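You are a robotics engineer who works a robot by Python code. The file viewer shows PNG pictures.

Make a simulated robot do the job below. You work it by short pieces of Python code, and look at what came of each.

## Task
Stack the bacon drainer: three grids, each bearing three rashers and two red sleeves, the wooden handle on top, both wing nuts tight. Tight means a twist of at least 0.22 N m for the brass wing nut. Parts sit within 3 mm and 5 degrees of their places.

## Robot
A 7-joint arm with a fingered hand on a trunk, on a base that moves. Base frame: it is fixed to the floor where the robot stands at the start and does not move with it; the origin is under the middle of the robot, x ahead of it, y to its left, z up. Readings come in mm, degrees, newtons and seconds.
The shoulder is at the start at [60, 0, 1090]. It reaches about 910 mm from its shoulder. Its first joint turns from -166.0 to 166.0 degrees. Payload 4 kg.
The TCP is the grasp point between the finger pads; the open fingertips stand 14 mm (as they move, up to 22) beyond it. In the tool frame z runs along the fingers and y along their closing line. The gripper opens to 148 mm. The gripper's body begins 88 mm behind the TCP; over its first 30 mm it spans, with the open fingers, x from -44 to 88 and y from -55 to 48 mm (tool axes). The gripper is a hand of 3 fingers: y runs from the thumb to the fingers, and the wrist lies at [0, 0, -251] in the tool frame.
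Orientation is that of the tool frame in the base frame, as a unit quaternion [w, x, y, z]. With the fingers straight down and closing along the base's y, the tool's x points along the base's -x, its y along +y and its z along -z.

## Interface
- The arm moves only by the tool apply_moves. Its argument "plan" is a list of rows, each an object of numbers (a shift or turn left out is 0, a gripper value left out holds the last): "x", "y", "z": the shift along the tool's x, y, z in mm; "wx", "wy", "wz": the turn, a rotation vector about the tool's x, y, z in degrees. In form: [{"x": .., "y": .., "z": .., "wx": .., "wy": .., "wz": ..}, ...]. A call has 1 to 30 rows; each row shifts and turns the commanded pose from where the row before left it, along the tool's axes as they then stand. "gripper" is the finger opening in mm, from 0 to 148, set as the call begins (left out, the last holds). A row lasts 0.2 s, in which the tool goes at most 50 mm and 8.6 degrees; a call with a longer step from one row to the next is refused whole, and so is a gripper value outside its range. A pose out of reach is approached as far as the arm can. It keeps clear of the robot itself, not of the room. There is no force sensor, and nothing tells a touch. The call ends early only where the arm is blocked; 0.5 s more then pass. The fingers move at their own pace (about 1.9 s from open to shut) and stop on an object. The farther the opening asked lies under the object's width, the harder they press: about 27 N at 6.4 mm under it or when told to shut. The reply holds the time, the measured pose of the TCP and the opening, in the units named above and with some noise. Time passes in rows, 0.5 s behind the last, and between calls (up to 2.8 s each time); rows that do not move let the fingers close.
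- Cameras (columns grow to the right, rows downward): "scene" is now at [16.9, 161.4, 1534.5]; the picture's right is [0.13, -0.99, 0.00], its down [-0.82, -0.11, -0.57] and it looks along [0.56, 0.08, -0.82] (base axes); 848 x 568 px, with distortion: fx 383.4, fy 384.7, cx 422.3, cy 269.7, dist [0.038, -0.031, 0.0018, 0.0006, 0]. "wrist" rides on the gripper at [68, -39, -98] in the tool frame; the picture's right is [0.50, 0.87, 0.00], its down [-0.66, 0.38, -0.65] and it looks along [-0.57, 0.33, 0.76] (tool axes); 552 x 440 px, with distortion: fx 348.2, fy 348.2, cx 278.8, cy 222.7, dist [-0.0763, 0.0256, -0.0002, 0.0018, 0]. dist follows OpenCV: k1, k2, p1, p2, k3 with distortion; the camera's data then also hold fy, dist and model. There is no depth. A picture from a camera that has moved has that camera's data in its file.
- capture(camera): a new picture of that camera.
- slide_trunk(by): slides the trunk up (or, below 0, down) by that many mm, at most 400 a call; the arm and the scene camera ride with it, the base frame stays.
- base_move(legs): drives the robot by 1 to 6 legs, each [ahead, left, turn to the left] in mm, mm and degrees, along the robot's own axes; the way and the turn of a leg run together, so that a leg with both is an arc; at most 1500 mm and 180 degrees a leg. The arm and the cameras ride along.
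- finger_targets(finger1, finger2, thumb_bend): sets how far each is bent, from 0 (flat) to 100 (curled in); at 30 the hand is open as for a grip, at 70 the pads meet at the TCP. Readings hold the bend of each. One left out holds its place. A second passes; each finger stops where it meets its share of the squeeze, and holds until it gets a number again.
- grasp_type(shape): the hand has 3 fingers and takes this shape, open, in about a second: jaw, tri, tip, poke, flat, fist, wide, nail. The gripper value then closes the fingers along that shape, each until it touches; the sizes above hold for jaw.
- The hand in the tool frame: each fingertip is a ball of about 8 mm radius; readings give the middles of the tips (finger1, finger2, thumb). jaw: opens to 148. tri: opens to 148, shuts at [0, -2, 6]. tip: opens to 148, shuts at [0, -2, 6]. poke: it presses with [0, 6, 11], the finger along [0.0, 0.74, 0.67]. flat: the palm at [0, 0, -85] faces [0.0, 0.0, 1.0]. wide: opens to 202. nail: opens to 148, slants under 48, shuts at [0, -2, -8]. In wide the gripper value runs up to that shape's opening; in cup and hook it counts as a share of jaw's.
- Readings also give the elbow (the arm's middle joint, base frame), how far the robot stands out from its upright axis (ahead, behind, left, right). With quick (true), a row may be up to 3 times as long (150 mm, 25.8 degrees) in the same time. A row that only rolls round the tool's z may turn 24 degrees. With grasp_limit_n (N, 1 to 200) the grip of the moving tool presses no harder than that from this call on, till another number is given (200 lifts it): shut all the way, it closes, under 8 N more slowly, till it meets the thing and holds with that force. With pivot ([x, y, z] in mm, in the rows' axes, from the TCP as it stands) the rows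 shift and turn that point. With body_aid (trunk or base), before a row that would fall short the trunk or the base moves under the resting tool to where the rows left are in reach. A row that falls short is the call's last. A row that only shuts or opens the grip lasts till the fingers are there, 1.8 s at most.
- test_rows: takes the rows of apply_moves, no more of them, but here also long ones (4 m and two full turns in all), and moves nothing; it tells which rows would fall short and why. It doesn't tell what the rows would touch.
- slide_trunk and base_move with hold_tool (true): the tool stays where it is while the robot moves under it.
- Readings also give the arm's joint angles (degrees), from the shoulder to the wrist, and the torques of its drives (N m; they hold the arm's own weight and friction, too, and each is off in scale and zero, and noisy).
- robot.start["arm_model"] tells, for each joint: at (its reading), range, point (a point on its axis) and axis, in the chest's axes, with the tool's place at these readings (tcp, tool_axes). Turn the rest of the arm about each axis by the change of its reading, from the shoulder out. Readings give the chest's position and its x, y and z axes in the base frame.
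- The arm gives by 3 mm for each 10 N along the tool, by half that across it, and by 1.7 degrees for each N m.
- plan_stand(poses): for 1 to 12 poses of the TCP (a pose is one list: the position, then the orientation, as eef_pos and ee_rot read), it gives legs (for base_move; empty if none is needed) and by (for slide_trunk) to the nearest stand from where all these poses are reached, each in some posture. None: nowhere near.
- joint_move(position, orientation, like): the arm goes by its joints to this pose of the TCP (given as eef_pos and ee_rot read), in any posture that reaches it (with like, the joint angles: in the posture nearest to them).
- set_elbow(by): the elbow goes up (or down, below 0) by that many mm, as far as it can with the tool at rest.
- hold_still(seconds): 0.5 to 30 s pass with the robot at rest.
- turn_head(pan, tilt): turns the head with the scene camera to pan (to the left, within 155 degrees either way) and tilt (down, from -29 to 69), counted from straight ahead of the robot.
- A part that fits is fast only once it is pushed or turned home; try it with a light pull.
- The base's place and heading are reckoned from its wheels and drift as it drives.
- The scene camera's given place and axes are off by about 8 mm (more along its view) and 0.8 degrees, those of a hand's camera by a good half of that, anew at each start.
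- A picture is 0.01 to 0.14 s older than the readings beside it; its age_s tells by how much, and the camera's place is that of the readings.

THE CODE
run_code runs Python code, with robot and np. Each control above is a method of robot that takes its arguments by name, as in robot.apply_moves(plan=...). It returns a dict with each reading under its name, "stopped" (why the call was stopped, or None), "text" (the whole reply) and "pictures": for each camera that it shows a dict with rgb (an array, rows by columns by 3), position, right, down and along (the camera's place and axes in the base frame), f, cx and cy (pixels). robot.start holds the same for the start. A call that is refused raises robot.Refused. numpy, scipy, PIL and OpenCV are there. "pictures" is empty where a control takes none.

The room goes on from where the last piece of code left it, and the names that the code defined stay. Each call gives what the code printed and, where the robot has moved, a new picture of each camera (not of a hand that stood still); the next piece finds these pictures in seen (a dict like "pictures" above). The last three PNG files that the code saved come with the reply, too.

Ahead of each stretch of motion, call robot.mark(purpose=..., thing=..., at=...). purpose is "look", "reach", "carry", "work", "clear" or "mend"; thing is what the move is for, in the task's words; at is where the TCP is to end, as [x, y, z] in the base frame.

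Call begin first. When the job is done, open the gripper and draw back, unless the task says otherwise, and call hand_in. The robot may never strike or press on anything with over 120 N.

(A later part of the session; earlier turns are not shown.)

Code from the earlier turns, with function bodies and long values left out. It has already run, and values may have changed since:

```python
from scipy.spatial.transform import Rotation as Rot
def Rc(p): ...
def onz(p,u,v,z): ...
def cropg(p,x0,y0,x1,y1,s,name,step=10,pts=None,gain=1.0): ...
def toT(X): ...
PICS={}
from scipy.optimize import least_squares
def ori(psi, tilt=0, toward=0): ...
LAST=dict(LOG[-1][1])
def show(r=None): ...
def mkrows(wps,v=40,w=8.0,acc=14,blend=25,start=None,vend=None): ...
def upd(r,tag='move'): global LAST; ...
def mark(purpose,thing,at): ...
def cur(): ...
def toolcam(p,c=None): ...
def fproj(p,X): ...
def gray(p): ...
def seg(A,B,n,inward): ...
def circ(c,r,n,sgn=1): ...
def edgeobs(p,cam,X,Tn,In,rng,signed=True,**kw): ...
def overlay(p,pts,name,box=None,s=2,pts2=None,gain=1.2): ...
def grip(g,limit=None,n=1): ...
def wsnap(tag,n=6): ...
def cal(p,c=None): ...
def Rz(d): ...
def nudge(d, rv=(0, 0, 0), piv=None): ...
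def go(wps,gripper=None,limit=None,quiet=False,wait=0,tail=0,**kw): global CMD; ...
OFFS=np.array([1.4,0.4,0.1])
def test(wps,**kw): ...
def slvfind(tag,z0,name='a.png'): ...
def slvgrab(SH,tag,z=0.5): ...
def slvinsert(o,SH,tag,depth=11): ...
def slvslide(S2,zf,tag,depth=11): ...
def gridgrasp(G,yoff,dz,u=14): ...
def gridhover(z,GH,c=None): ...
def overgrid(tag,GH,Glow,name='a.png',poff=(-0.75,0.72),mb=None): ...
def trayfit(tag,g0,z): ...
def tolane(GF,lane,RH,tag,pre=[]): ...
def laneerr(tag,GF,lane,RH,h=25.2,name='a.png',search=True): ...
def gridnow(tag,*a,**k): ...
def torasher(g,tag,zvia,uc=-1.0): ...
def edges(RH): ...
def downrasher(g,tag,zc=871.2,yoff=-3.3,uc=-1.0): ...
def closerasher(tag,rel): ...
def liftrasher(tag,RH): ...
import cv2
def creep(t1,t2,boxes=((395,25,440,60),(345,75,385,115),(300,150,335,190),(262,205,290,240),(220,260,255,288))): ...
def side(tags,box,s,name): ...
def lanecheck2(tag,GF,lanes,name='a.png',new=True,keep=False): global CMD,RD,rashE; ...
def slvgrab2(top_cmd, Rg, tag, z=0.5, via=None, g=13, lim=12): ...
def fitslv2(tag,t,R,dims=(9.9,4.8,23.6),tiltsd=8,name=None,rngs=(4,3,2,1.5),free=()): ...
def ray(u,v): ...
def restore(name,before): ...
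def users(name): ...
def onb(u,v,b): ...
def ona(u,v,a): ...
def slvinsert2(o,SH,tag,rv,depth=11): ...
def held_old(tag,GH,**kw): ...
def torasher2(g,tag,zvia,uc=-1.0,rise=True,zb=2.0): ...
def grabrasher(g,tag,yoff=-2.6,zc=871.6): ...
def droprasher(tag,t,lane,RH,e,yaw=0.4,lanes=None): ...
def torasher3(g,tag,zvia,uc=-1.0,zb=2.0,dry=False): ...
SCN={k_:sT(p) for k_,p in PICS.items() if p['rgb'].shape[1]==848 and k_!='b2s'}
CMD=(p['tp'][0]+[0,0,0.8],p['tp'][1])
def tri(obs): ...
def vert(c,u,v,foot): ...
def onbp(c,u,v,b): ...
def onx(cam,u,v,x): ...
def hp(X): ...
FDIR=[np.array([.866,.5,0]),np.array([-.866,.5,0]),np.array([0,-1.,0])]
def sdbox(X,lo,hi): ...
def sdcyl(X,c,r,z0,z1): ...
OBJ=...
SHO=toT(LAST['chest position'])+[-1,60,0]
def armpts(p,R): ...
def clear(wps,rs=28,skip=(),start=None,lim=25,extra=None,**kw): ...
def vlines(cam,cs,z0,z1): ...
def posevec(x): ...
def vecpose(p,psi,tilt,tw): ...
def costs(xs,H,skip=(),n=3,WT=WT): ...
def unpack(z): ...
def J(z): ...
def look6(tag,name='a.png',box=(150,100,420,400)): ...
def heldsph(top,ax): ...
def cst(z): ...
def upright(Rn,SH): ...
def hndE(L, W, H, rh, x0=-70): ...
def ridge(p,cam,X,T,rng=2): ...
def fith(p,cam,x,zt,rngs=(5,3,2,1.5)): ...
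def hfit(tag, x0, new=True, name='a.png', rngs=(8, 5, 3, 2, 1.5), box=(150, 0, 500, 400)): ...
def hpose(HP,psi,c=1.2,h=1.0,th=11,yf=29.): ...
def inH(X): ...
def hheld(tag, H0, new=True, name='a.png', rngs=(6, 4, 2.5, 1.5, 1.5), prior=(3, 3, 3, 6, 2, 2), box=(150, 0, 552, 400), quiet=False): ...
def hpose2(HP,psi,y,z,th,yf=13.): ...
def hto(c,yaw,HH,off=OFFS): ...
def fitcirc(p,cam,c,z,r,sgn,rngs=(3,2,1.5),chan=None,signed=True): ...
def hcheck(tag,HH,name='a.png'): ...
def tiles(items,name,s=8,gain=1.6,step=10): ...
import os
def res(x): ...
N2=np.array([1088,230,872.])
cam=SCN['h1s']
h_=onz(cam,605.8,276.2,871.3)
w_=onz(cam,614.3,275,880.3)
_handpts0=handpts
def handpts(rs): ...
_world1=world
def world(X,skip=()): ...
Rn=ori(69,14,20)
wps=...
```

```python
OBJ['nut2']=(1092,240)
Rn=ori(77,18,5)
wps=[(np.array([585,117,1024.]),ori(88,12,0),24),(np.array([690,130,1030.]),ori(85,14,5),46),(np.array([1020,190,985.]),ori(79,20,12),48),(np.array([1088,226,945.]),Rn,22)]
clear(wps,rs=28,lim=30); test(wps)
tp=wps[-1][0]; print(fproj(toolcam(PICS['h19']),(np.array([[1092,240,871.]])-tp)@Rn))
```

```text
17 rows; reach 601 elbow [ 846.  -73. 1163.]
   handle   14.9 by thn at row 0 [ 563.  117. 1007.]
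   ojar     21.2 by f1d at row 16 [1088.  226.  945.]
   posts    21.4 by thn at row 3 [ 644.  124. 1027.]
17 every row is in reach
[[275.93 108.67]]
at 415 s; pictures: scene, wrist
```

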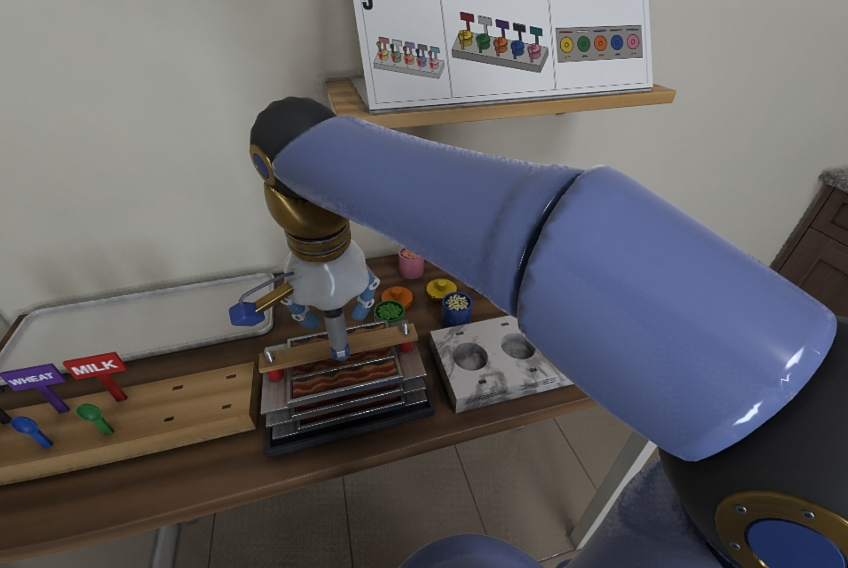

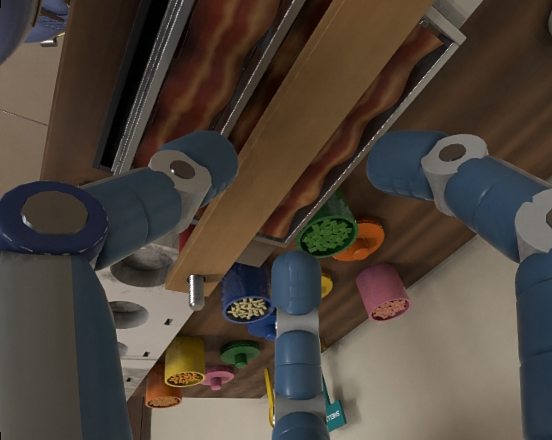

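```python
mark('reach','wing nut',(1092,240,876))
r=go(wps,gripper=38,limit=12,tail=1)
p=wsnap('n2a',8); cropg(p,220,50,340,170,8,'a.png',step=10,gain=1.5)
```

```text
t 418.6 T [1089.85  225.14  940.8 ] psi 76.82 zax [0.0225, 0.3056, -0.9519] gap 37.7 stop None
   q [-101.8, -43.8, -112.9, 62.5, -33.9, 78.5, -37.3] tq [0.96, 17.64, 6.9, -5.45, 0.13, -0.29, 0.0] elbow [ 931.24 -135.45 1120.2 ] tips [[23.9, 14.2, 6.4], [-22.4, 14.3, 5.5], [0.3, -27.0, 5.7]]
   rows 18 camTCP [1089.85  224.07  940.87] err [ 1.85 -1.93 -4.13] rot err [-0.11  0.07  0.14]
at 419 s; pictures: scene, wrist, a.png
```

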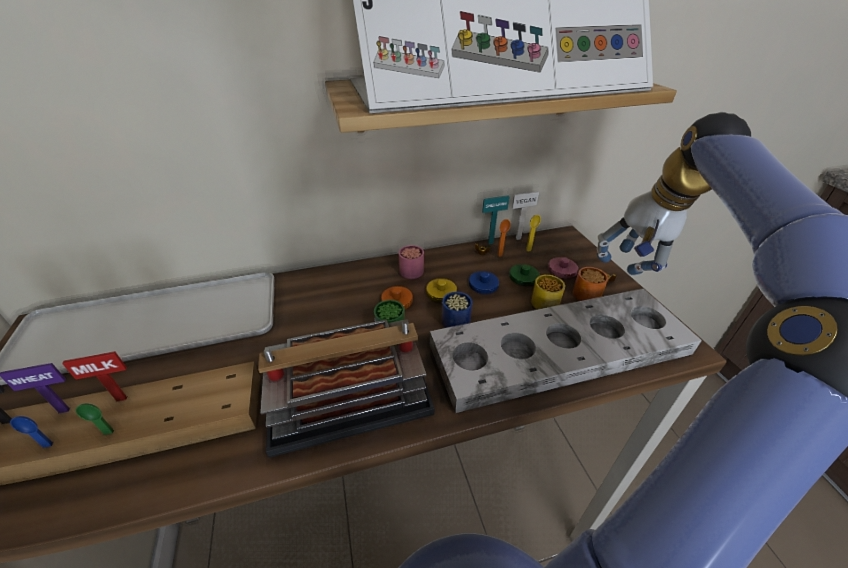

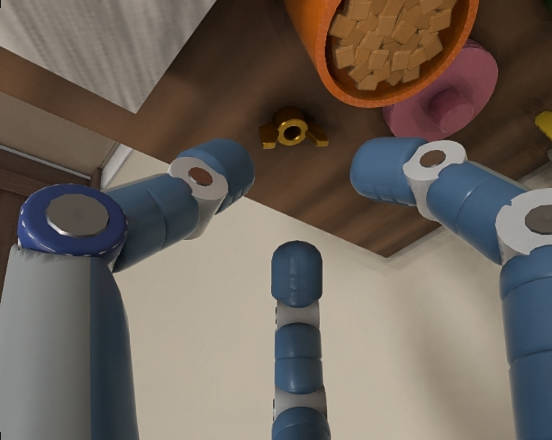

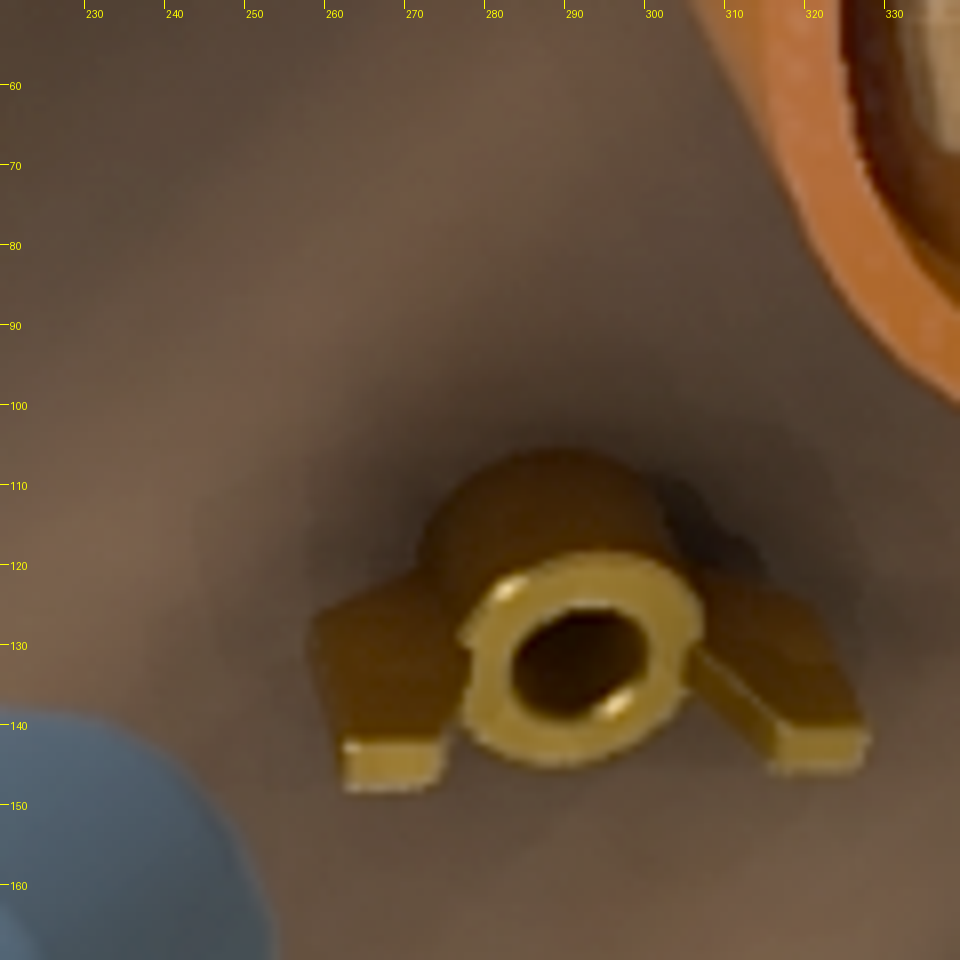

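```python
def nutE(cl,Rh,Hh,rb,r3,r2,tw,Hw,r1=16.3,z1=-3.2):
    # origin: centre of the hub's top; x along the wings; cl: camera in the nut's frame. returns points, tangents, inward, label
    E=[];Lb=[]
    def add(e,l): E.append(e); Lb.extend([l]*len(e))
    C=circ((0,0,0),Rh,48,-1); C=C[np.abs(C[:,1])>tw+1.2]; add(C,'top')
    add(circ((0,0,0),rb,28,1),'bore')
    d=cl[:2]/np.linalg.norm(cl[:2]); B=circ((0,0,-Hh),Rh,40,-1); B=B[(B[:,:2]@d>0.35*Rh)&(np.abs(B[:,1])>tw+1.5)]; add(B,'bot')
    for s in(-1,1):
        add(np.vstack([seg((s*(r3+.7),y*tw,Hw),(s*(r2-.7),y*tw,Hw),5,(0,-y,0)) for y in(-1,1)]+[seg((s*r2,-tw+.6,Hw),(s*r2,tw-.6,Hw),3,(-s,0,0))]),'wtop')
    return np.vstack(E),np.array(Lb)
ND=np.array([8.3,11.0,4.2,10.7,17.,1.75,9.])
YEL=(0.45,0.75,-0.7)
def nutfit(p,cam,t,R,dims=None,free=(),prior=(5,5,5,5,5,10),rngs=(4,2.5,1.5,1.5),zfix=None,usemask=False,bot=True):
    dims=np.array(ND if dims is None else dims); free=list(free); t0,Rp=t.copy(),R.copy(); gray(p); cl=R.T@(cam['position']-t)
    E0,Lb=nutE(cl,*dims)
    def mdl(dm):
        if not free: return E0
        E,_=nutE(cl,*dm)
        return E if len(E)==len(E0) else E0
    for rng in rngs:
        E=mdl(dims); X=E[:,:3]@R.T+t
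        q,n,ok=edgeobs(p,cam,X,E[:,3:6]@R.T,E[:,6:]@R.T,rng,True,minc=3,usemask=usemask,chan=YEL)
        q2,n2,ok2=edgeobs(p,cam,X,E[:,3:6]@R.T,E[:,6:]@R.T,rng,True,minc=1.5,usemask=usemask,chan=(0.5,0.5,-1.6)); b=Lb=='bot'; q[b]=q2[b]; ok[b]=ok2[b]&bot
        if 'occ' in p:
            ui=np.clip(fproj(cam,X).round().astype(int),0,[551,439]); ok&=~p['occ'][ui[:,1],ui[:,0]]
        def res(x):
            dm=dims.copy(); dm[free]+=x[6:]; Rn=R@Rot.from_rotvec(np.radians(x[3:6])).as_matrix(); tn=t+x[:3]
            e=(((fproj(cam,mdl(dm)[:,:3]@Rn.T+tn)-q)*n).sum(1))[ok]/max(.4,rng/5)
            return np.r_[e,np.r_[tn-t0,np.degrees(Rot.from_matrix(Rp.T@Rn).as_rotvec())]/prior,x[6:]/2]
        so=least_squares(res,np.zeros(6+len(free)),loss='cauchy'); x=so.x; t=t+x[:3]; R=R@Rot.from_rotvec(np.radians(x[3:6])).as_matrix(); dims[free]+=x[6:]
    sd=np.sqrt(np.diag(np.linalg.inv(so.jac.T@so.jac)))
    return t,R,dims,dict(n=int(ok.sum()),med=round(float(np.median(np.abs(so.fun))*.4),2),sd=sd.round(2)),fproj(cam,mdl(dims)[:,:3]@R.T+t),ok
p=PICS['n2a']; cam=cal(p); h_=onz(cam,292,132.2,871); w1=onz(cam,268.5,145,880); w2=onz(cam,321.5,143,880); print(h_,w1,w2,(w1+w2)/2); yw=np.degrees(np.arctan2(*(w1-w2)[1::-1])); print(yw)
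t,R,dm,info,uv,ok=nutfit(p,cam,h_,Rz(yw),free=range(7),prior=(5,5,.05,.05,.05,10)); print(t,np.degrees(Rot.from_matrix(R).as_rotvec()),dm,info)
overlay(p,uv[ok],'a.png',(245,95,340,160),11,pts2=uv[~ok],gain=1.5)
# orange jar rim
Q=np.array([onz(cam,u,v,914)[:2] for u,v in[(326,60),(322,75),(335,95),(357,105),(385,105),(420,90),(452,62),(473,25)]]); print(Q)
```

```text
[1097.35  252.    871.  ] [1105.82  240.84  880.  ] [1089.36  262.67  880.  ] [1097.59  251.75  880.  ]
-52.958000761254354
[1097.46  251.94  871.  ] [  0.    -0.   -52.97] [ 8.35 11.03  4.4  10.7  16.76  1.84  9.12] {'n': 104, 'med': 0.09, 'sd': array([0.05, 0.07, 0.05, 0.05, 0.05, 0.29, 0.05, 0.15, 0.07, 2.  , 0.1 , 0.07, 0.1 ])}
[[1054.18  206.75]
 [1058.11  209.59]
 [1059.97  218.72]
 [1057.57  228.3 ]
 [1051.14  236.83]
 [1039.61  242.  ]
 [1027.08  241.16]
 [1017.28  234.36]]
at 419 s; pictures: a.png
```

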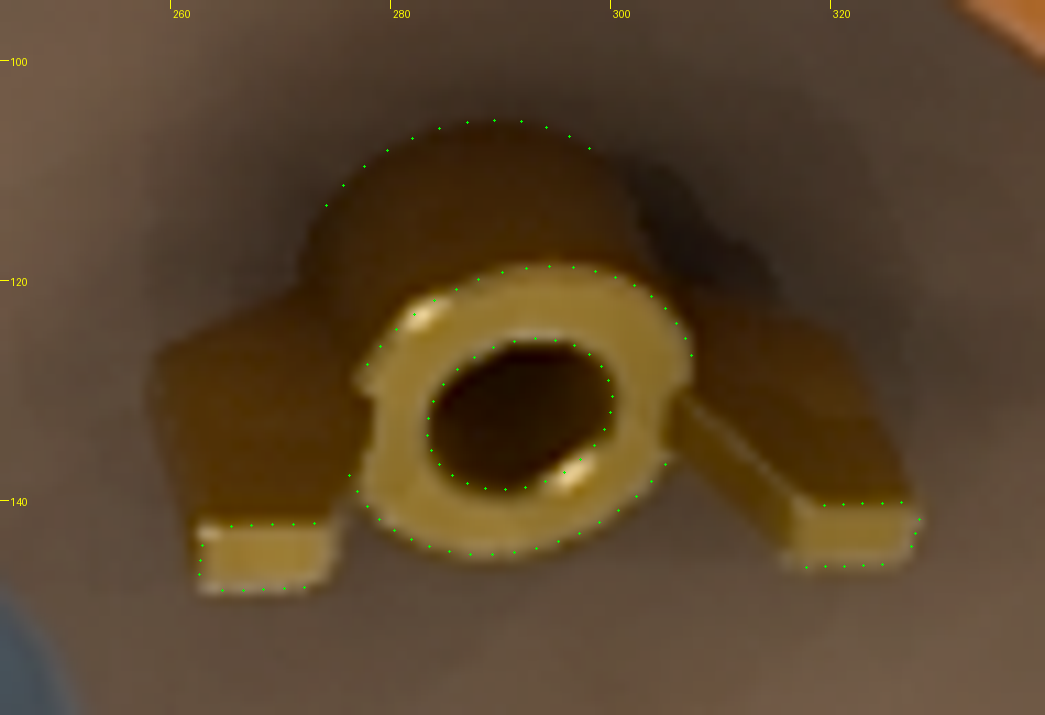

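```python
ND=dm.copy(); NP=t.copy(); NYAW=-53.0; OBJ['nut2']=tuple(NP[:2]); OBJ['ojar']=(1035,217.5)
print(LAST['trunk travel left (down, up)'],toT(LAST['chest position']))
def nutgrasp(NP,psi,tl,tw,hf2=9.6,r=16.4):
    Rt=ori(psi,tl,tw); f2=Rt@(FDIR[1]*r+[0,0,6]); c=Rt@[0,0,6]
    return np.array([NP[0]-c[0],NP[1]-c[1],NP[2]-11+hf2-f2[2]]),Rt
for tl,tw in[(0,0),(2,200),(4,205)]:
    tg,tR=nutgrasp(NP,83,tl,tw,hf2=10 if tl else 11.3); print(tl,tg,'ball heights',[(tg+tR@(d*16.4+[0,0,6]))[2].round(1)-860 for d in FDIR])
    w=[(tg+[0,-3,30],ori(81,8,0),14),(tg+[0,0,12],tR,8),(tg,tR,5)]; clear(w,rs=27,lim=20,skip=('nut2',)); test(w)
```

```text
[-325.0, 265.0] [ 699.83 -273.18  889.7 ]
0 [1097.46  251.94  877.3 ] ball heights [np.float64(11.299999999999955), np.float64(11.299999999999955), np.float64(11.299999999999955)]
10 rows; reach 656 elbow [ 892.   12. 1055.]
   table     0.6 by thn at row 9 [1097.  252.  877.]
   ojar      9.3 by f1d at row 2 [1093.  237.  926.]
   shelf     9.4 by wrist at row 4 [1097.  249.  904.]
   plid     11.1 by f1d at row 9 [1097.  252.  877.]
10 every row is in reach
2 [1097.53  252.14  876.48] ball heights [np.float64(10.5), np.float64(10.0), np.float64(11.0)]
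10 rows; reach 663 elbow [ 904.   29. 1013.]
   table     0.5 by thn at row 9 [1098.  252.  876.]
   ojar      9.1 by f1d at row 2 [1093.  237.  926.]
   shelf     9.1 by wrist at row 4 [1097.  249.  903.]
   plid     10.4 by f1d at row 9 [1098.  252.  876.]
10 every row is in reach
4 [1097.64  252.32  877.  ] ball heights [np.float64(11.0), np.float64(10.0), np.float64(12.0)]
10 rows; reach 672 elbow [ 906.   33. 1013.]
   table     0.6 by f2d at row 9 [1098.  252.  877.]
   shelf     7.8 by wrist at row 4 [1097.  249.  904.]
   ojar      9.4 by f1d at row 2 [1093.  238.  926.]
   plid     10.6 by f1d at row 9 [1098.  252.  877.]
10 would fall short: row 7 (row 7: the arm is stretched; short by 5.0 mm and 3.0 degrees; the last pose is in reach with the trunk moved by 50.0 mm; with body_aid the robot looks for a place from which the rows are in reach)
fingertips at the last pose, as now bent (base frame): [[922.0, -480.0, 870.0], [941.0, -523.0, 868.0], [894.0, -518.0, 871.0]]
at 419 s; pictures: scene, wrist
```

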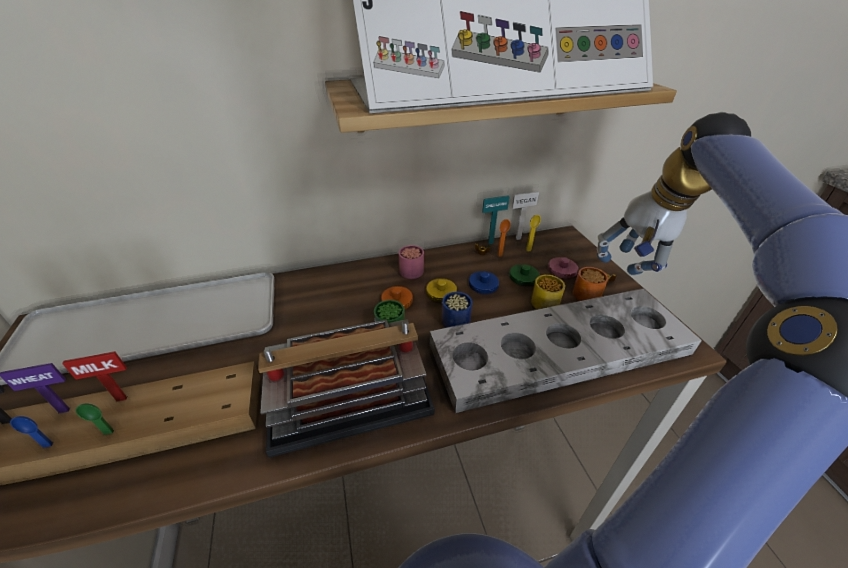

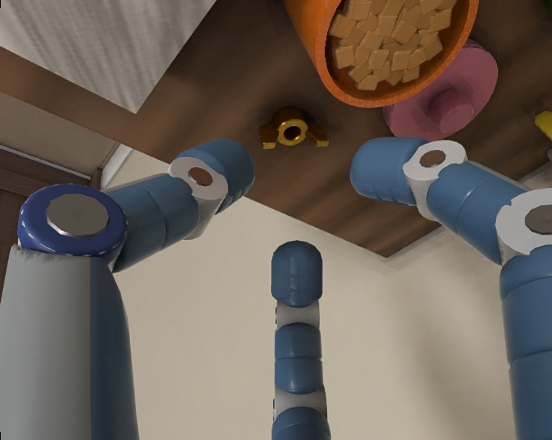

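```python
c0=cur()
r=upd(robot.slide_trunk(by=60,hold_tool=True)); show(); SHO=SHO+[0,0,60]
c1=cur(); print(c1[0]-c0[0],r['trunk travel left (down, up)'])
p=wsnap('n2b',6); cam=cal(p); t,R,_,info,uv,ok=nutfit(p,cam,NP,Rz(NYAW),prior=(5,5,5,.05,.05,10),rngs=(10,6,4,2.5,1.5,1.5)); print(t,np.degrees(Rot.from_matrix(R).as_rotvec()),info,p['tp'][0]-CMD[0])
```

```text
t 420.1 T [1090.36  225.1   941.2 ] psi 76.92 zax [0.0256, 0.3081, -0.951] gap 37.7 stop None
   q [-99.1, -45.1, -114.9, 72.4, -34.5, 68.9, -35.9] tq [0.38, 17.75, 7.52, -6.13, 0.2, -0.18, -0.07] elbow [ 941.11 -147.92 1175.8 ] tips [[23.9, 14.2, 6.4], [-22.4, 14.3, 5.5], [0.3, -27.0, 5.7]]
[ 0.53 -0.02  0.39] [-385.0, 205.0]
[1097.62  251.93  871.03] [  0.01  -0.   -53.19] {'n': 103, 'med': 0.13, 'sd': array([0.17, 0.31, 0.39, 0.05, 0.05, 0.28])} [ 2.38 -1.95 -3.74]
at 420 s; pictures: scene, wrist
```

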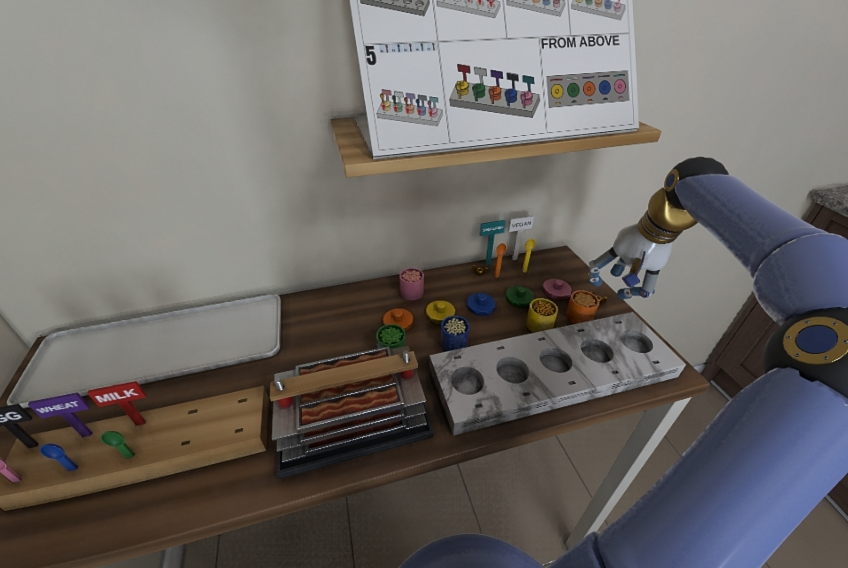

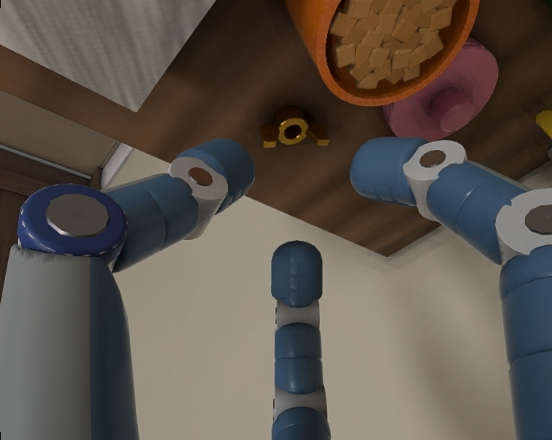

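```python
NP=t.copy(); OF3=np.array([1.8,-1.5,-3.0])
tg,tR=nutgrasp(NP,83.2,3,200,hf2=9.8); print(tg,'ball heights',[float((tg+tR@(d*16.4+[0,0,6]))[2].round(1)-860) for d in FDIR])
w=[(tg+[0,-5,36]-OF3,ori(81,13,0),14),(tg+[0,-1,18]-OF3,ori(82.5,3,0),8),(tg+[0,0,12]-OF3,tR,6)]
clear([(a+OF3,b,c) for a,b,c in w],rs=27,lim=20,start=(CMD[0]+OF3,CMD[1]),w=6); test(w,w=6)
```

```text
[1097.73  252.23  876.54] ball heights [10.5, 9.799999999999955, 11.299999999999955]
8 rows; reach 652 elbow [ 894.   19. 1103.]
   nut2      1.3 by f1d at row 7 [1098.  252.  889.]
   ojar      9.8 by f1d at row 1 [1093.  234.  930.]
   shelf    11.8 by wrist at row 5 [1098.  250.  899.]
   table    12.6 by f2n at row 7 [1098.  252.  889.]
   plid     18.4 by f1d at row 7 [1098.  252.  889.]
8 every row is in reach
at 420 s; pictures: scene, wrist
```

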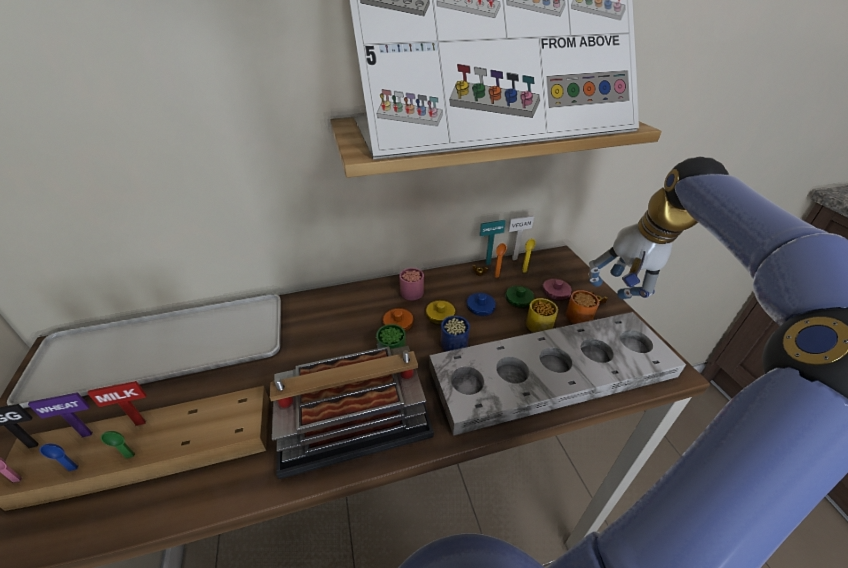

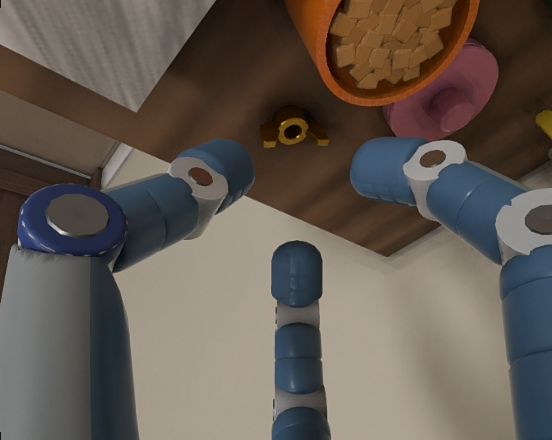

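```python
def nutlook(tag,NP,yaw,name='a.png',rngs=(10,6,4,2.5,1.5,1.5),search=True):
    # upright nut; table frame of the camera
    p=wsnap(tag); cam=cal(p); occ(p); best=None
    for dz in((0,-3,3) if search else (0,)):
        t,R,_,info,uv,ok=nutfit(p,cam,np.array(NP,float)+[0,0,dz],Rz(yaw),prior=(8,8,8,.1,.1,15),rngs=rngs); sc_=info['n']/(0.3+info['med'])
        if best is None or sc_>best[0]: best=(sc_,t,R,info,uv,ok)
    _,t,R,info,uv,ok=best; tp,Rt=p['tp']; yw=np.degrees(np.arctan2(R[1,0],R[0,0]))
    print('nut',t,'yaw %.1f'%yw,info,'| in tool',Rt.T@(t-tp),'| cam-CMD',tp-CMD[0]); print('   tips in nut frame',((np.array(p['rd']['fingertips'])@Rt.T+tp-t)@R).round(1).tolist())
    c=uv.mean(0).astype(int)
    if name: overlay(p,uv[ok],name,(c[0]-75,max(0,c[1]-60),c[0]+75,c[1]+60),7,pts2=uv[~ok],gain=1.4)
    return t,yw
def occ(p):
    a=p['rgb'].astype(np.float32); m=((a[...,2]-a[...,0])>12); m=cv2.morphologyEx(m.astype(np.uint8),cv2.MORPH_OPEN,np.ones((3,3),np.uint8)); p['occ']=cv2.dilate(m,np.ones((5,5),np.uint8))>0
r=go(w,w=6,tail=1)
NP2,yw=nutlook('n2c',NP,NYAW)
```

```text
t 422.1 T [1095.94  252.83  890.  ] psi 83.32 zax [-0.0221, -0.0451, -0.9987] gap 37.7 stop None
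   q [-127.4, -62.1, -128.7, 33.4, -43.9, 97.8, -34.6] tq [0.1, 23.26, 4.21, -4.78, -0.08, -0.03, 0.02] elbow [ 931.79   -9.4  1087.2 ] tips [[23.9, 14.2, 6.4], [-22.4, 14.3, 5.5], [0.3, -27.0, 5.7]]
   rows 9 camTCP [1097.5   252.76  889.2 ] err [ 1.57 -0.97 -2.34] rot err [ 0.24  0.25 -0.07]
nut [1097.9   252.74  870.94] yaw -52.9 {'n': 106, 'med': 0.19, 'sd': array([0.14, 0.14, 0.29, 0.1 , 0.1 , 0.22])} | in tool [-0.9   0.7  18.23] | cam-CMD [ 1.57 -0.97 -2.34]
   tips in nut frame [[-24.4, -14.1, 11.9], [-1.2, 26.0, 11.6], [23.0, -14.4, 13.7]]
at 422 s; pictures: scene, wrist, a.png
```

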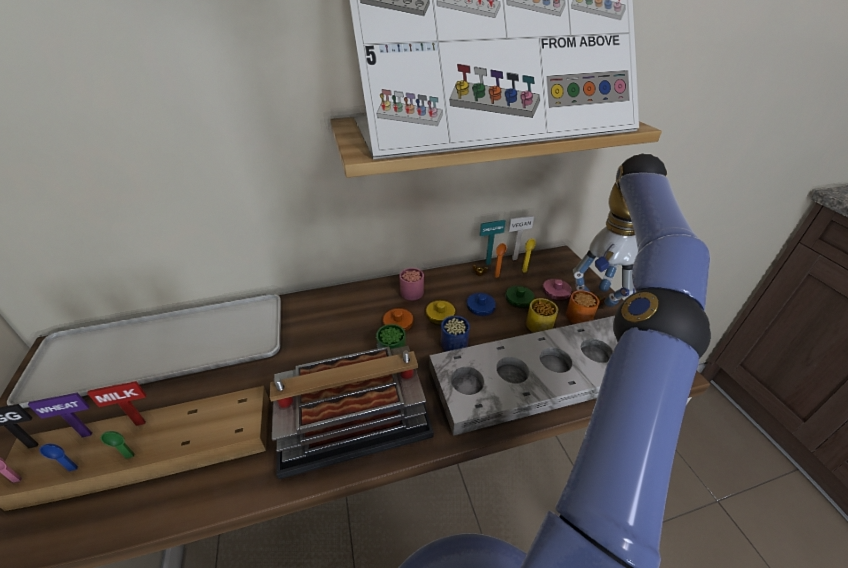

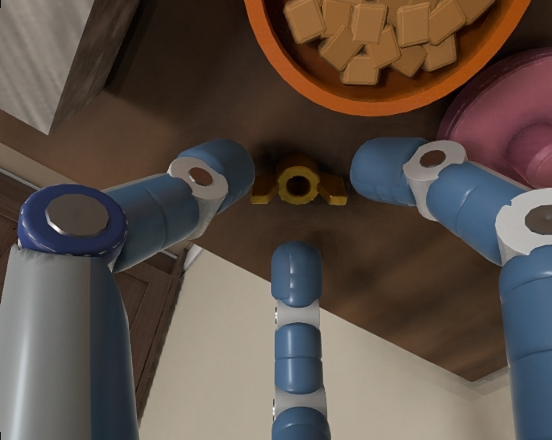

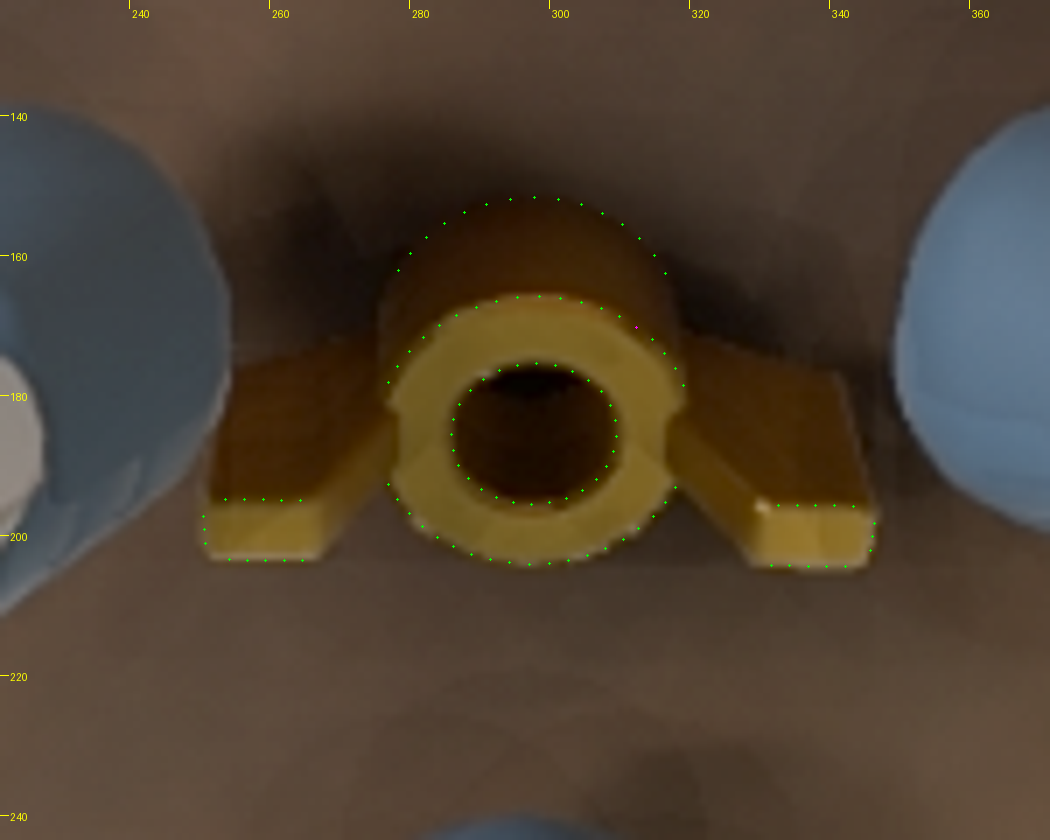

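```python
d=Rz(yw)@[0.9,-0.2,0]+[0,0,-12.6]
r=go([(*nudge(d+[0,0,5]),5),(*nudge(d),3)],blend=8,tail=1)
NP3,yw=nutlook('n2d',NP2,yw)
```

```text
t 423.2 T [1097.17  252.38  875.3 ] psi 83.32 zax [-0.0205, -0.0438, -0.9988] gap 37.7 stop None
   q [-126.0, -62.2, -128.4, 36.6, -44.0, 95.5, -33.5] tq [0.37, 22.56, 4.8, -5.02, 0.01, 0.02, -0.04] elbow [ 933.7   -10.36 1085.4 ] tips [[23.9, 14.2, 6.4], [-22.4, 14.3, 5.5], [0.3, -27.0, 5.7]]
   rows 5 camTCP [1099.2   252.79  875.71] err [ 2.89 -0.1  -3.23] rot err [ 0.29  0.18 -0.1 ]
nut [1098.19  253.5   870.25] yaw -53.0 {'n': 103, 'med': 0.11, 'sd': array([0.12, 0.11, 0.22, 0.09, 0.11, 0.19])} | in tool [0.78 1.04 5.44] | cam-CMD [ 2.89 -0.1  -3.23]
   tips in nut frame [[-23.0, -13.4, -0.9], [0.3, 26.7, -1.2], [24.4, -13.7, 0.9]]
at 423 s; pictures: scene, wrist, a.png
```

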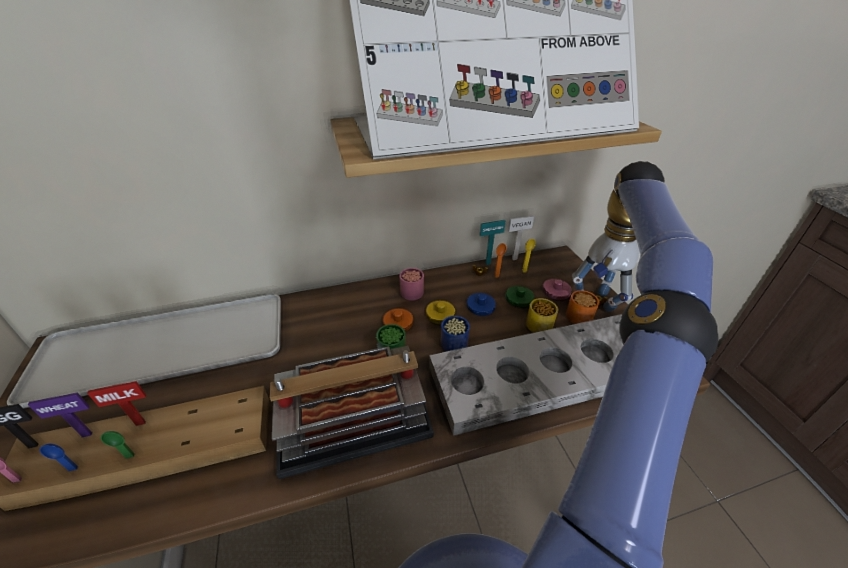

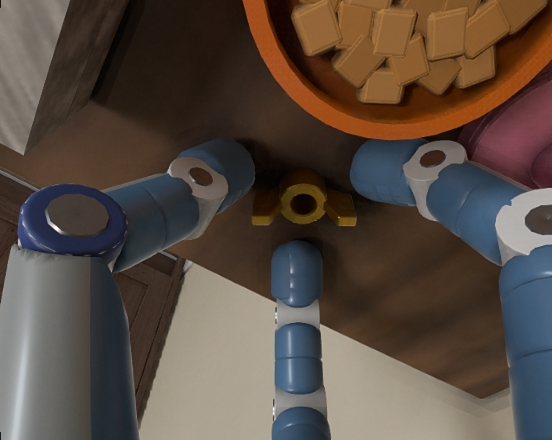

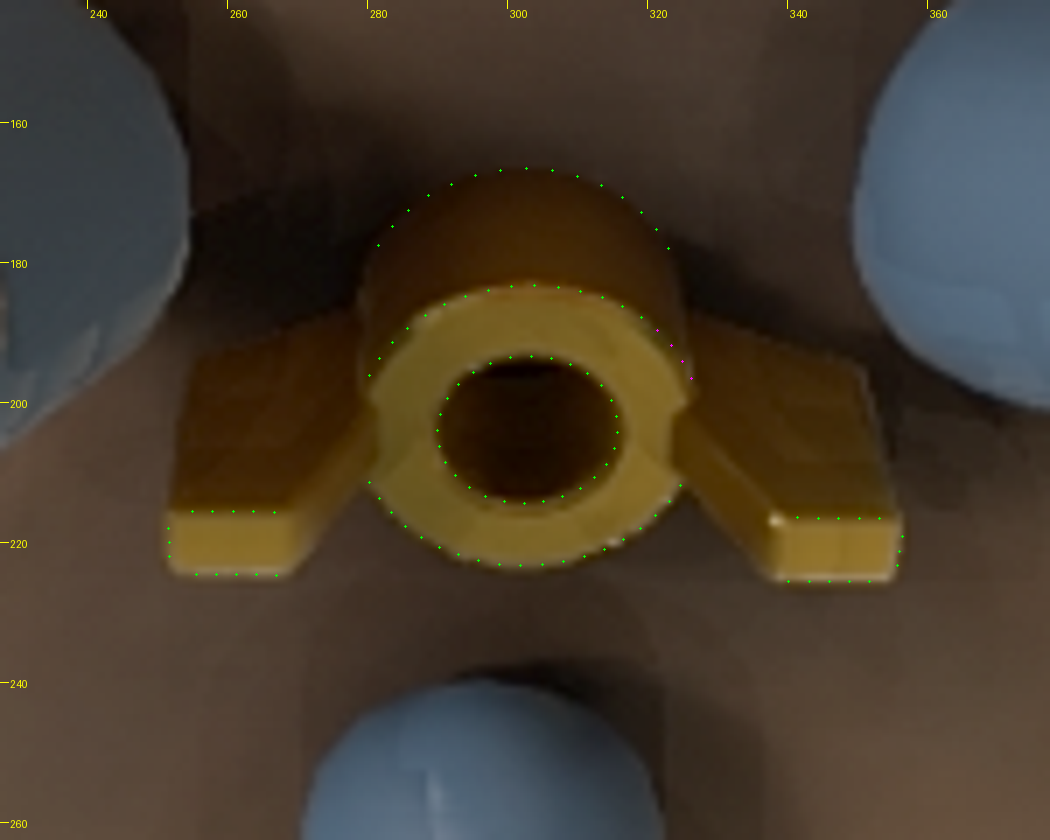

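```python
def nutheld(tag,N0,new=True,name='a.png',rngs=(8,5,3,2,1.5,1.5),prior=(4,4,4,8,8,15),rolls=(0,),quiet=False):
    p=wsnap(tag) if new else PICS[tag]; cam=toolcam(p); occ(p); best=None
    for rl in rolls:
        t,R,_,info,uv,ok=nutfit(p,cam,N0[0].copy(),N0[1]@Rot.from_euler('x',rl,degrees=True).as_matrix(),prior=prior,rngs=rngs); sc_=info['n']/(0.3+info['med'])
        if best is None or sc_>best[0]: best=(sc_,t,R,info,uv,ok)
    _,t,R,info,uv,ok=best; tp,Rt=p['tp']; Rw=Rt@R
    if not quiet:
        print('nut in tool',t,'axis in tool',R[:,2].round(3).tolist(),'| table',tp+Rt@t,'lean',np.degrees(Rw[:2,2]),'yaw %.1f'%np.degrees(np.arctan2(Rw[1,0],Rw[0,0])),info)
        print('   tips in nut frame',((np.array(p['rd']['fingertips'])-t)@R).round(1).tolist())
    c=uv.mean(0).astype(int)
    if name: overlay(p,uv[ok],name,(c[0]-75,max(0,c[1]-70),c[0]+75,c[1]+60),7,pts2=uv[~ok],gain=1.4)
    return t,R
tp,Rt=PICS['n2d']['tp']; NH=(Rt.T@(NP3-tp),Rt.T@Rz(yw))
r=grip(11,7,n=2)
NH=nutheld('n2e',NH,rolls=(0,-8,8))
```

```text
t 424.7 T [1097.14  252.29  875.4 ] psi 83.32 zax [-0.0205, -0.0438, -0.9988] gap 17.4 stop None
   q [-126.0, -62.1, -128.4, 36.7, -44.0, 95.5, -33.5] tq [0.39, 22.72, 4.91, -5.26, 0.02, 0.04, -0.04] elbow [ 933.7   -10.36 1085.4 ] tips [[12.0, 6.3, 5.6], [-12.9, 6.8, 4.3], [0.0, -13.9, 5.3]]
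   camTCP [1099.09  252.74  875.73] err [ 2.78 -0.14 -3.21] rot err [ 0.3   0.16 -0.08]
nut in tool [-2.51  1.91  5.87] axis in tool [-0.032, -0.012, -0.999] | table [1101.23  254.68  869.72] lean [3.12 2.03] yaw -52.1 {'n': 75, 'med': 0.12, 'sd': array([0.18, 0.14, 0.26, 0.38, 0.67, 0.68])}
   tips in nut frame [[-11.3, -10.1, -0.3], [1.2, 11.4, 1.8], [12.2, -10.4, 0.7]]
at 425 s; pictures: scene, wrist, a.png
```

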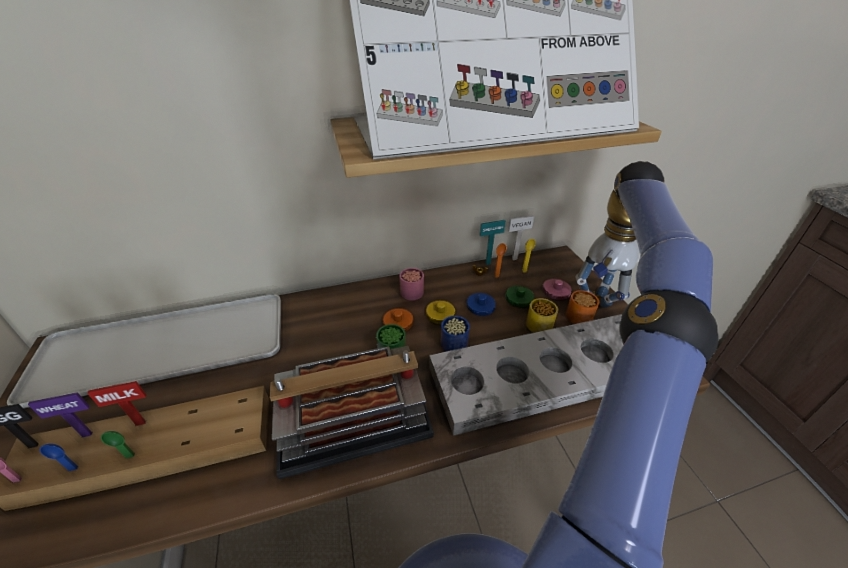

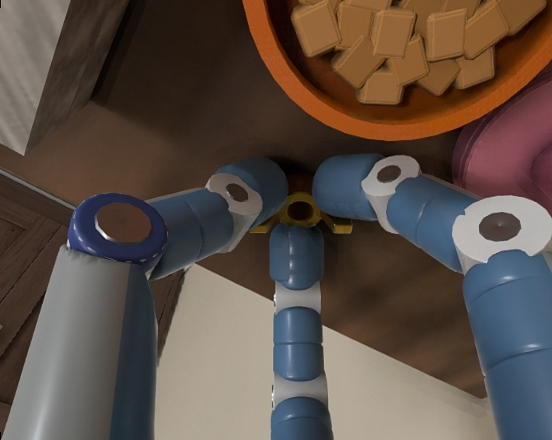

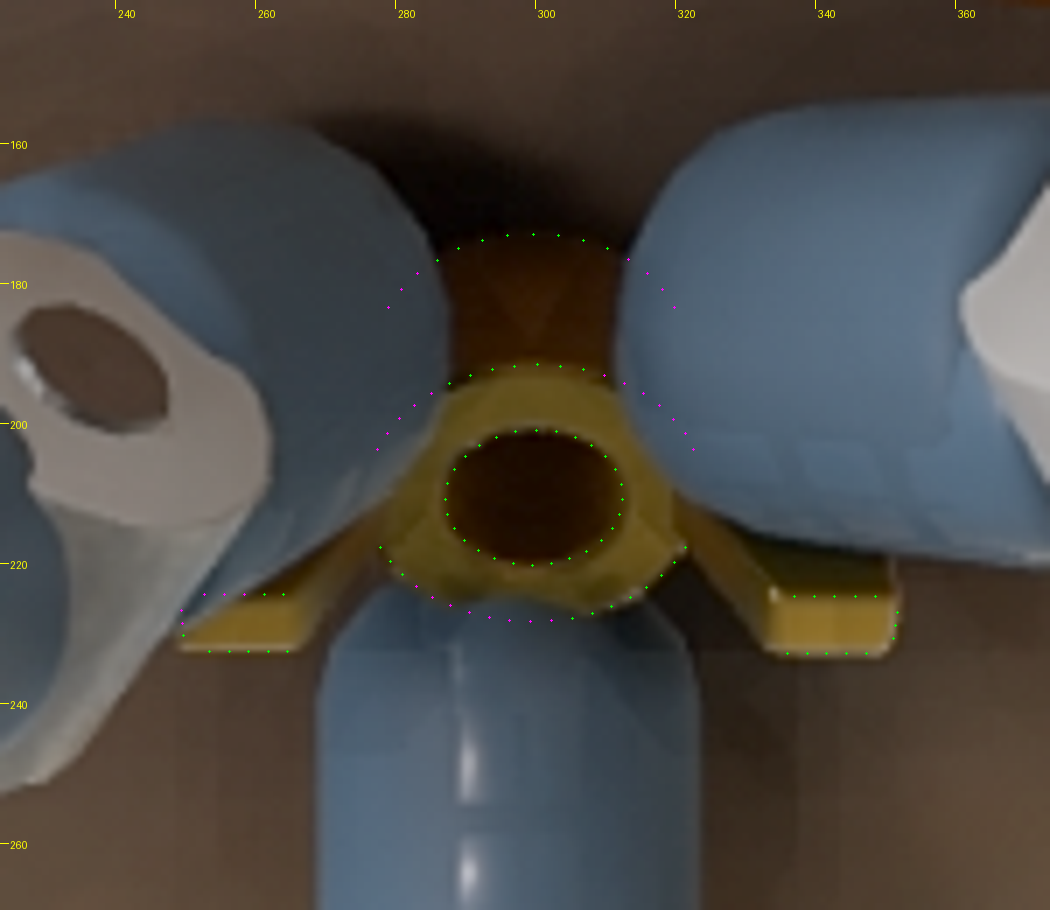

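```python
mark('carry','wing nut',(475,115,1003))
r=go([(*nudge((0,0,8)),4)],blend=8,tail=1)
NH2=nutheld('n2f',NH,rolls=(0,-8,8))
print('change',NH2[0]-NH[0],np.degrees(Rot.from_matrix(NH[1].T@NH2[1]).as_rotvec()))
```

```text
t 425.6 T [1096.44  252.38  884.6 ] psi 83.42 zax [-0.0219, -0.0422, -0.9989] gap 16.8 stop None
   q [-126.7, -62.1, -128.3, 35.0, -44.1, 96.7, -34.0] tq [0.31, 22.25, 4.58, -5.29, -0.05, 0.05, -0.05] elbow [ 930.88   -8.94 1087.1 ] tips [[12.0, 6.3, 5.6], [-12.9, 6.8, 4.3], [0.0, -13.9, 5.3]]
   rows 4 camTCP [1097.09  251.68  883.49] err [ 0.78 -1.21 -3.44] rot err [ 0.47  0.04 -0.12]
nut in tool [-2.21  1.66  5.4 ] axis in tool [-0.041, -0.011, -0.999] | table [1098.99  253.36  877.99] lean [3.48 1.97] yaw -52.2 {'n': 71, 'med': 0.12, 'sd': array([0.18, 0.15, 0.29, 0.34, 0.7 , 0.71])}
   tips in nut frame [[-11.3, -9.7, -0.8], [1.1, 11.8, 1.5], [12.2, -10.0, 0.2]]
change [ 0.3  -0.25 -0.47] [-0.45  0.21 -0.05]
at 426 s; pictures: scene, wrist, a.png
```

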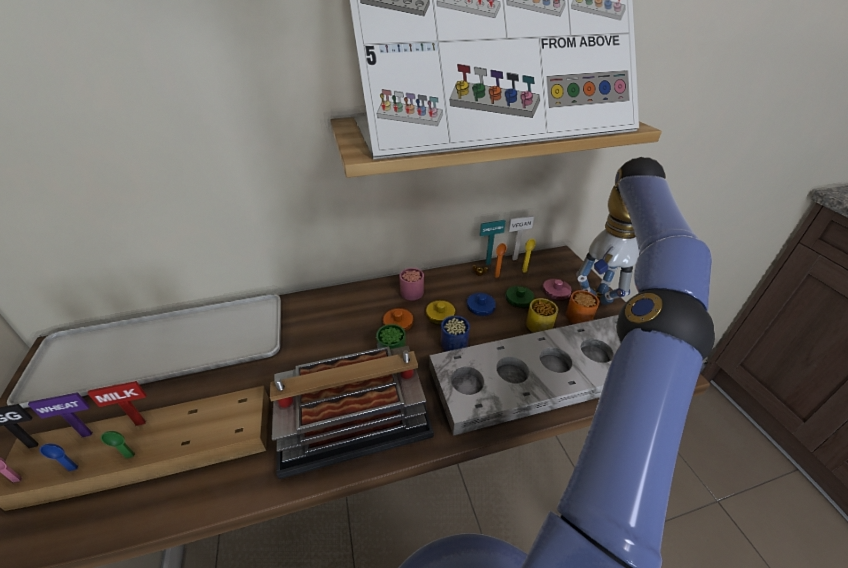

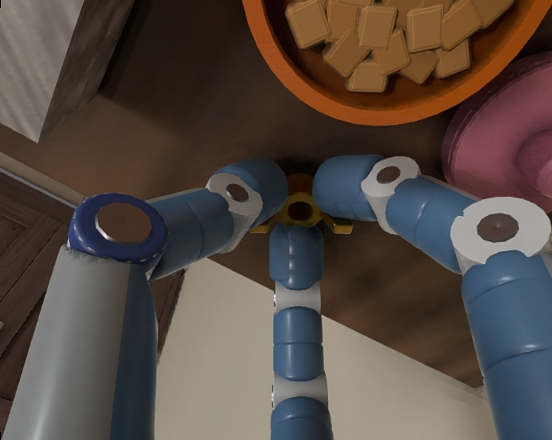

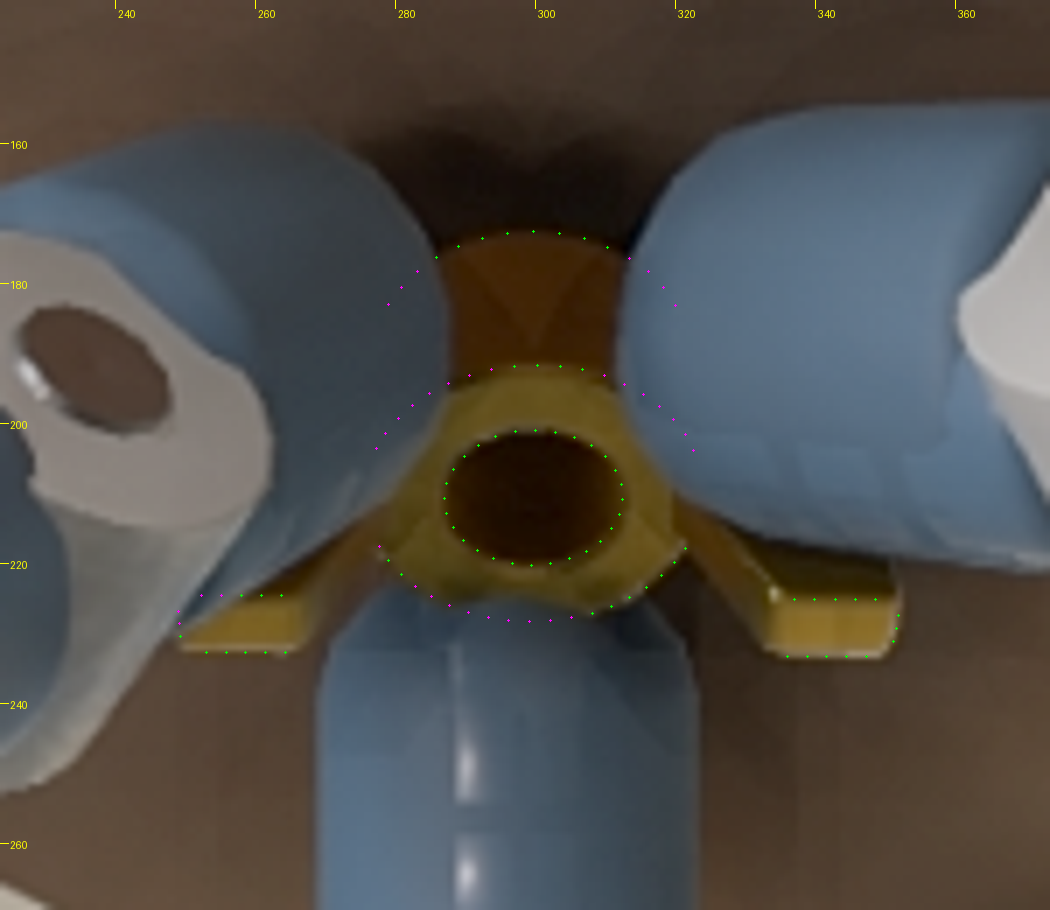

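```python
NH=(np.array([-1.95,1.5,5.05]),NH2[1])
def nutpose(c,psi,NH,off=OFFS):
    # hand pose with the nut upright and its underside's centre at c
    Rt=upright(ori(psi),NH); return np.array(c,float)-Rt@(NH[0]-11*NH[1][:,2])-off,Rt
PLt=np.array([474.9,114.5,988.]); PRt=np.array([651.0,115.6,988.])
pf,Rf=nutpose(PLt+[0,0,10],-98,NH); print(pf,Rf[:,2])
wps=[(CMD[0]+[-1,-5,20],ori(80,11,0),10),(np.array([1088,226,950.]),ori(66,17,5),22),(np.array([1010,185,1000.]),ori(40,14,12),40),(np.array([720,135,1040.]),ori(-35,5,0),44),(pf+[25,2,16],upright(ori(-90),NH),40),(pf,Rf,12)]
HS=np.array([[*(NH[0]+NH[1]@[x,0,z]),r_] for x,z,r_ in[(0,-4,9),(-13,2,6),(13,2,6)]])
clear(wps,rs=15,extra=HS,lim=25,skip=('nut2',))
rows,path=mkrows(wps,start=CMD); r=robot.test_rows(plan=rows[:30]); print(len(rows),r['text'])
```

```text
[ 475.43  115.83 1013.88] [-0.04  0.01 -1.  ]
28 rows; reach 500 elbow [ 662. -157. 1284.]
   ojar      9.3 by f1d at row 3 [1094.  243.  916.]
   table     9.6 by held at row 0 [1096.  253.  888.]
   posts     9.9 by held at row 27 [ 475.  116. 1014.]
   shelf    12.2 by wrist at row 1 [1096.  250.  899.]
   plid     22.2 by f1d at row 0 [1096.  253.  888.]
   handle   23.9 by held at row 27 [ 475.  116. 1014.]
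28 every row is in reach
fingertips at the last pose, as now bent (base frame): [[617.0, 40.0, 1006.0], [605.0, 63.0, 1007.0], [630.0, 59.0, 1007.0]]
at 426 s; pictures: scene, wrist
```

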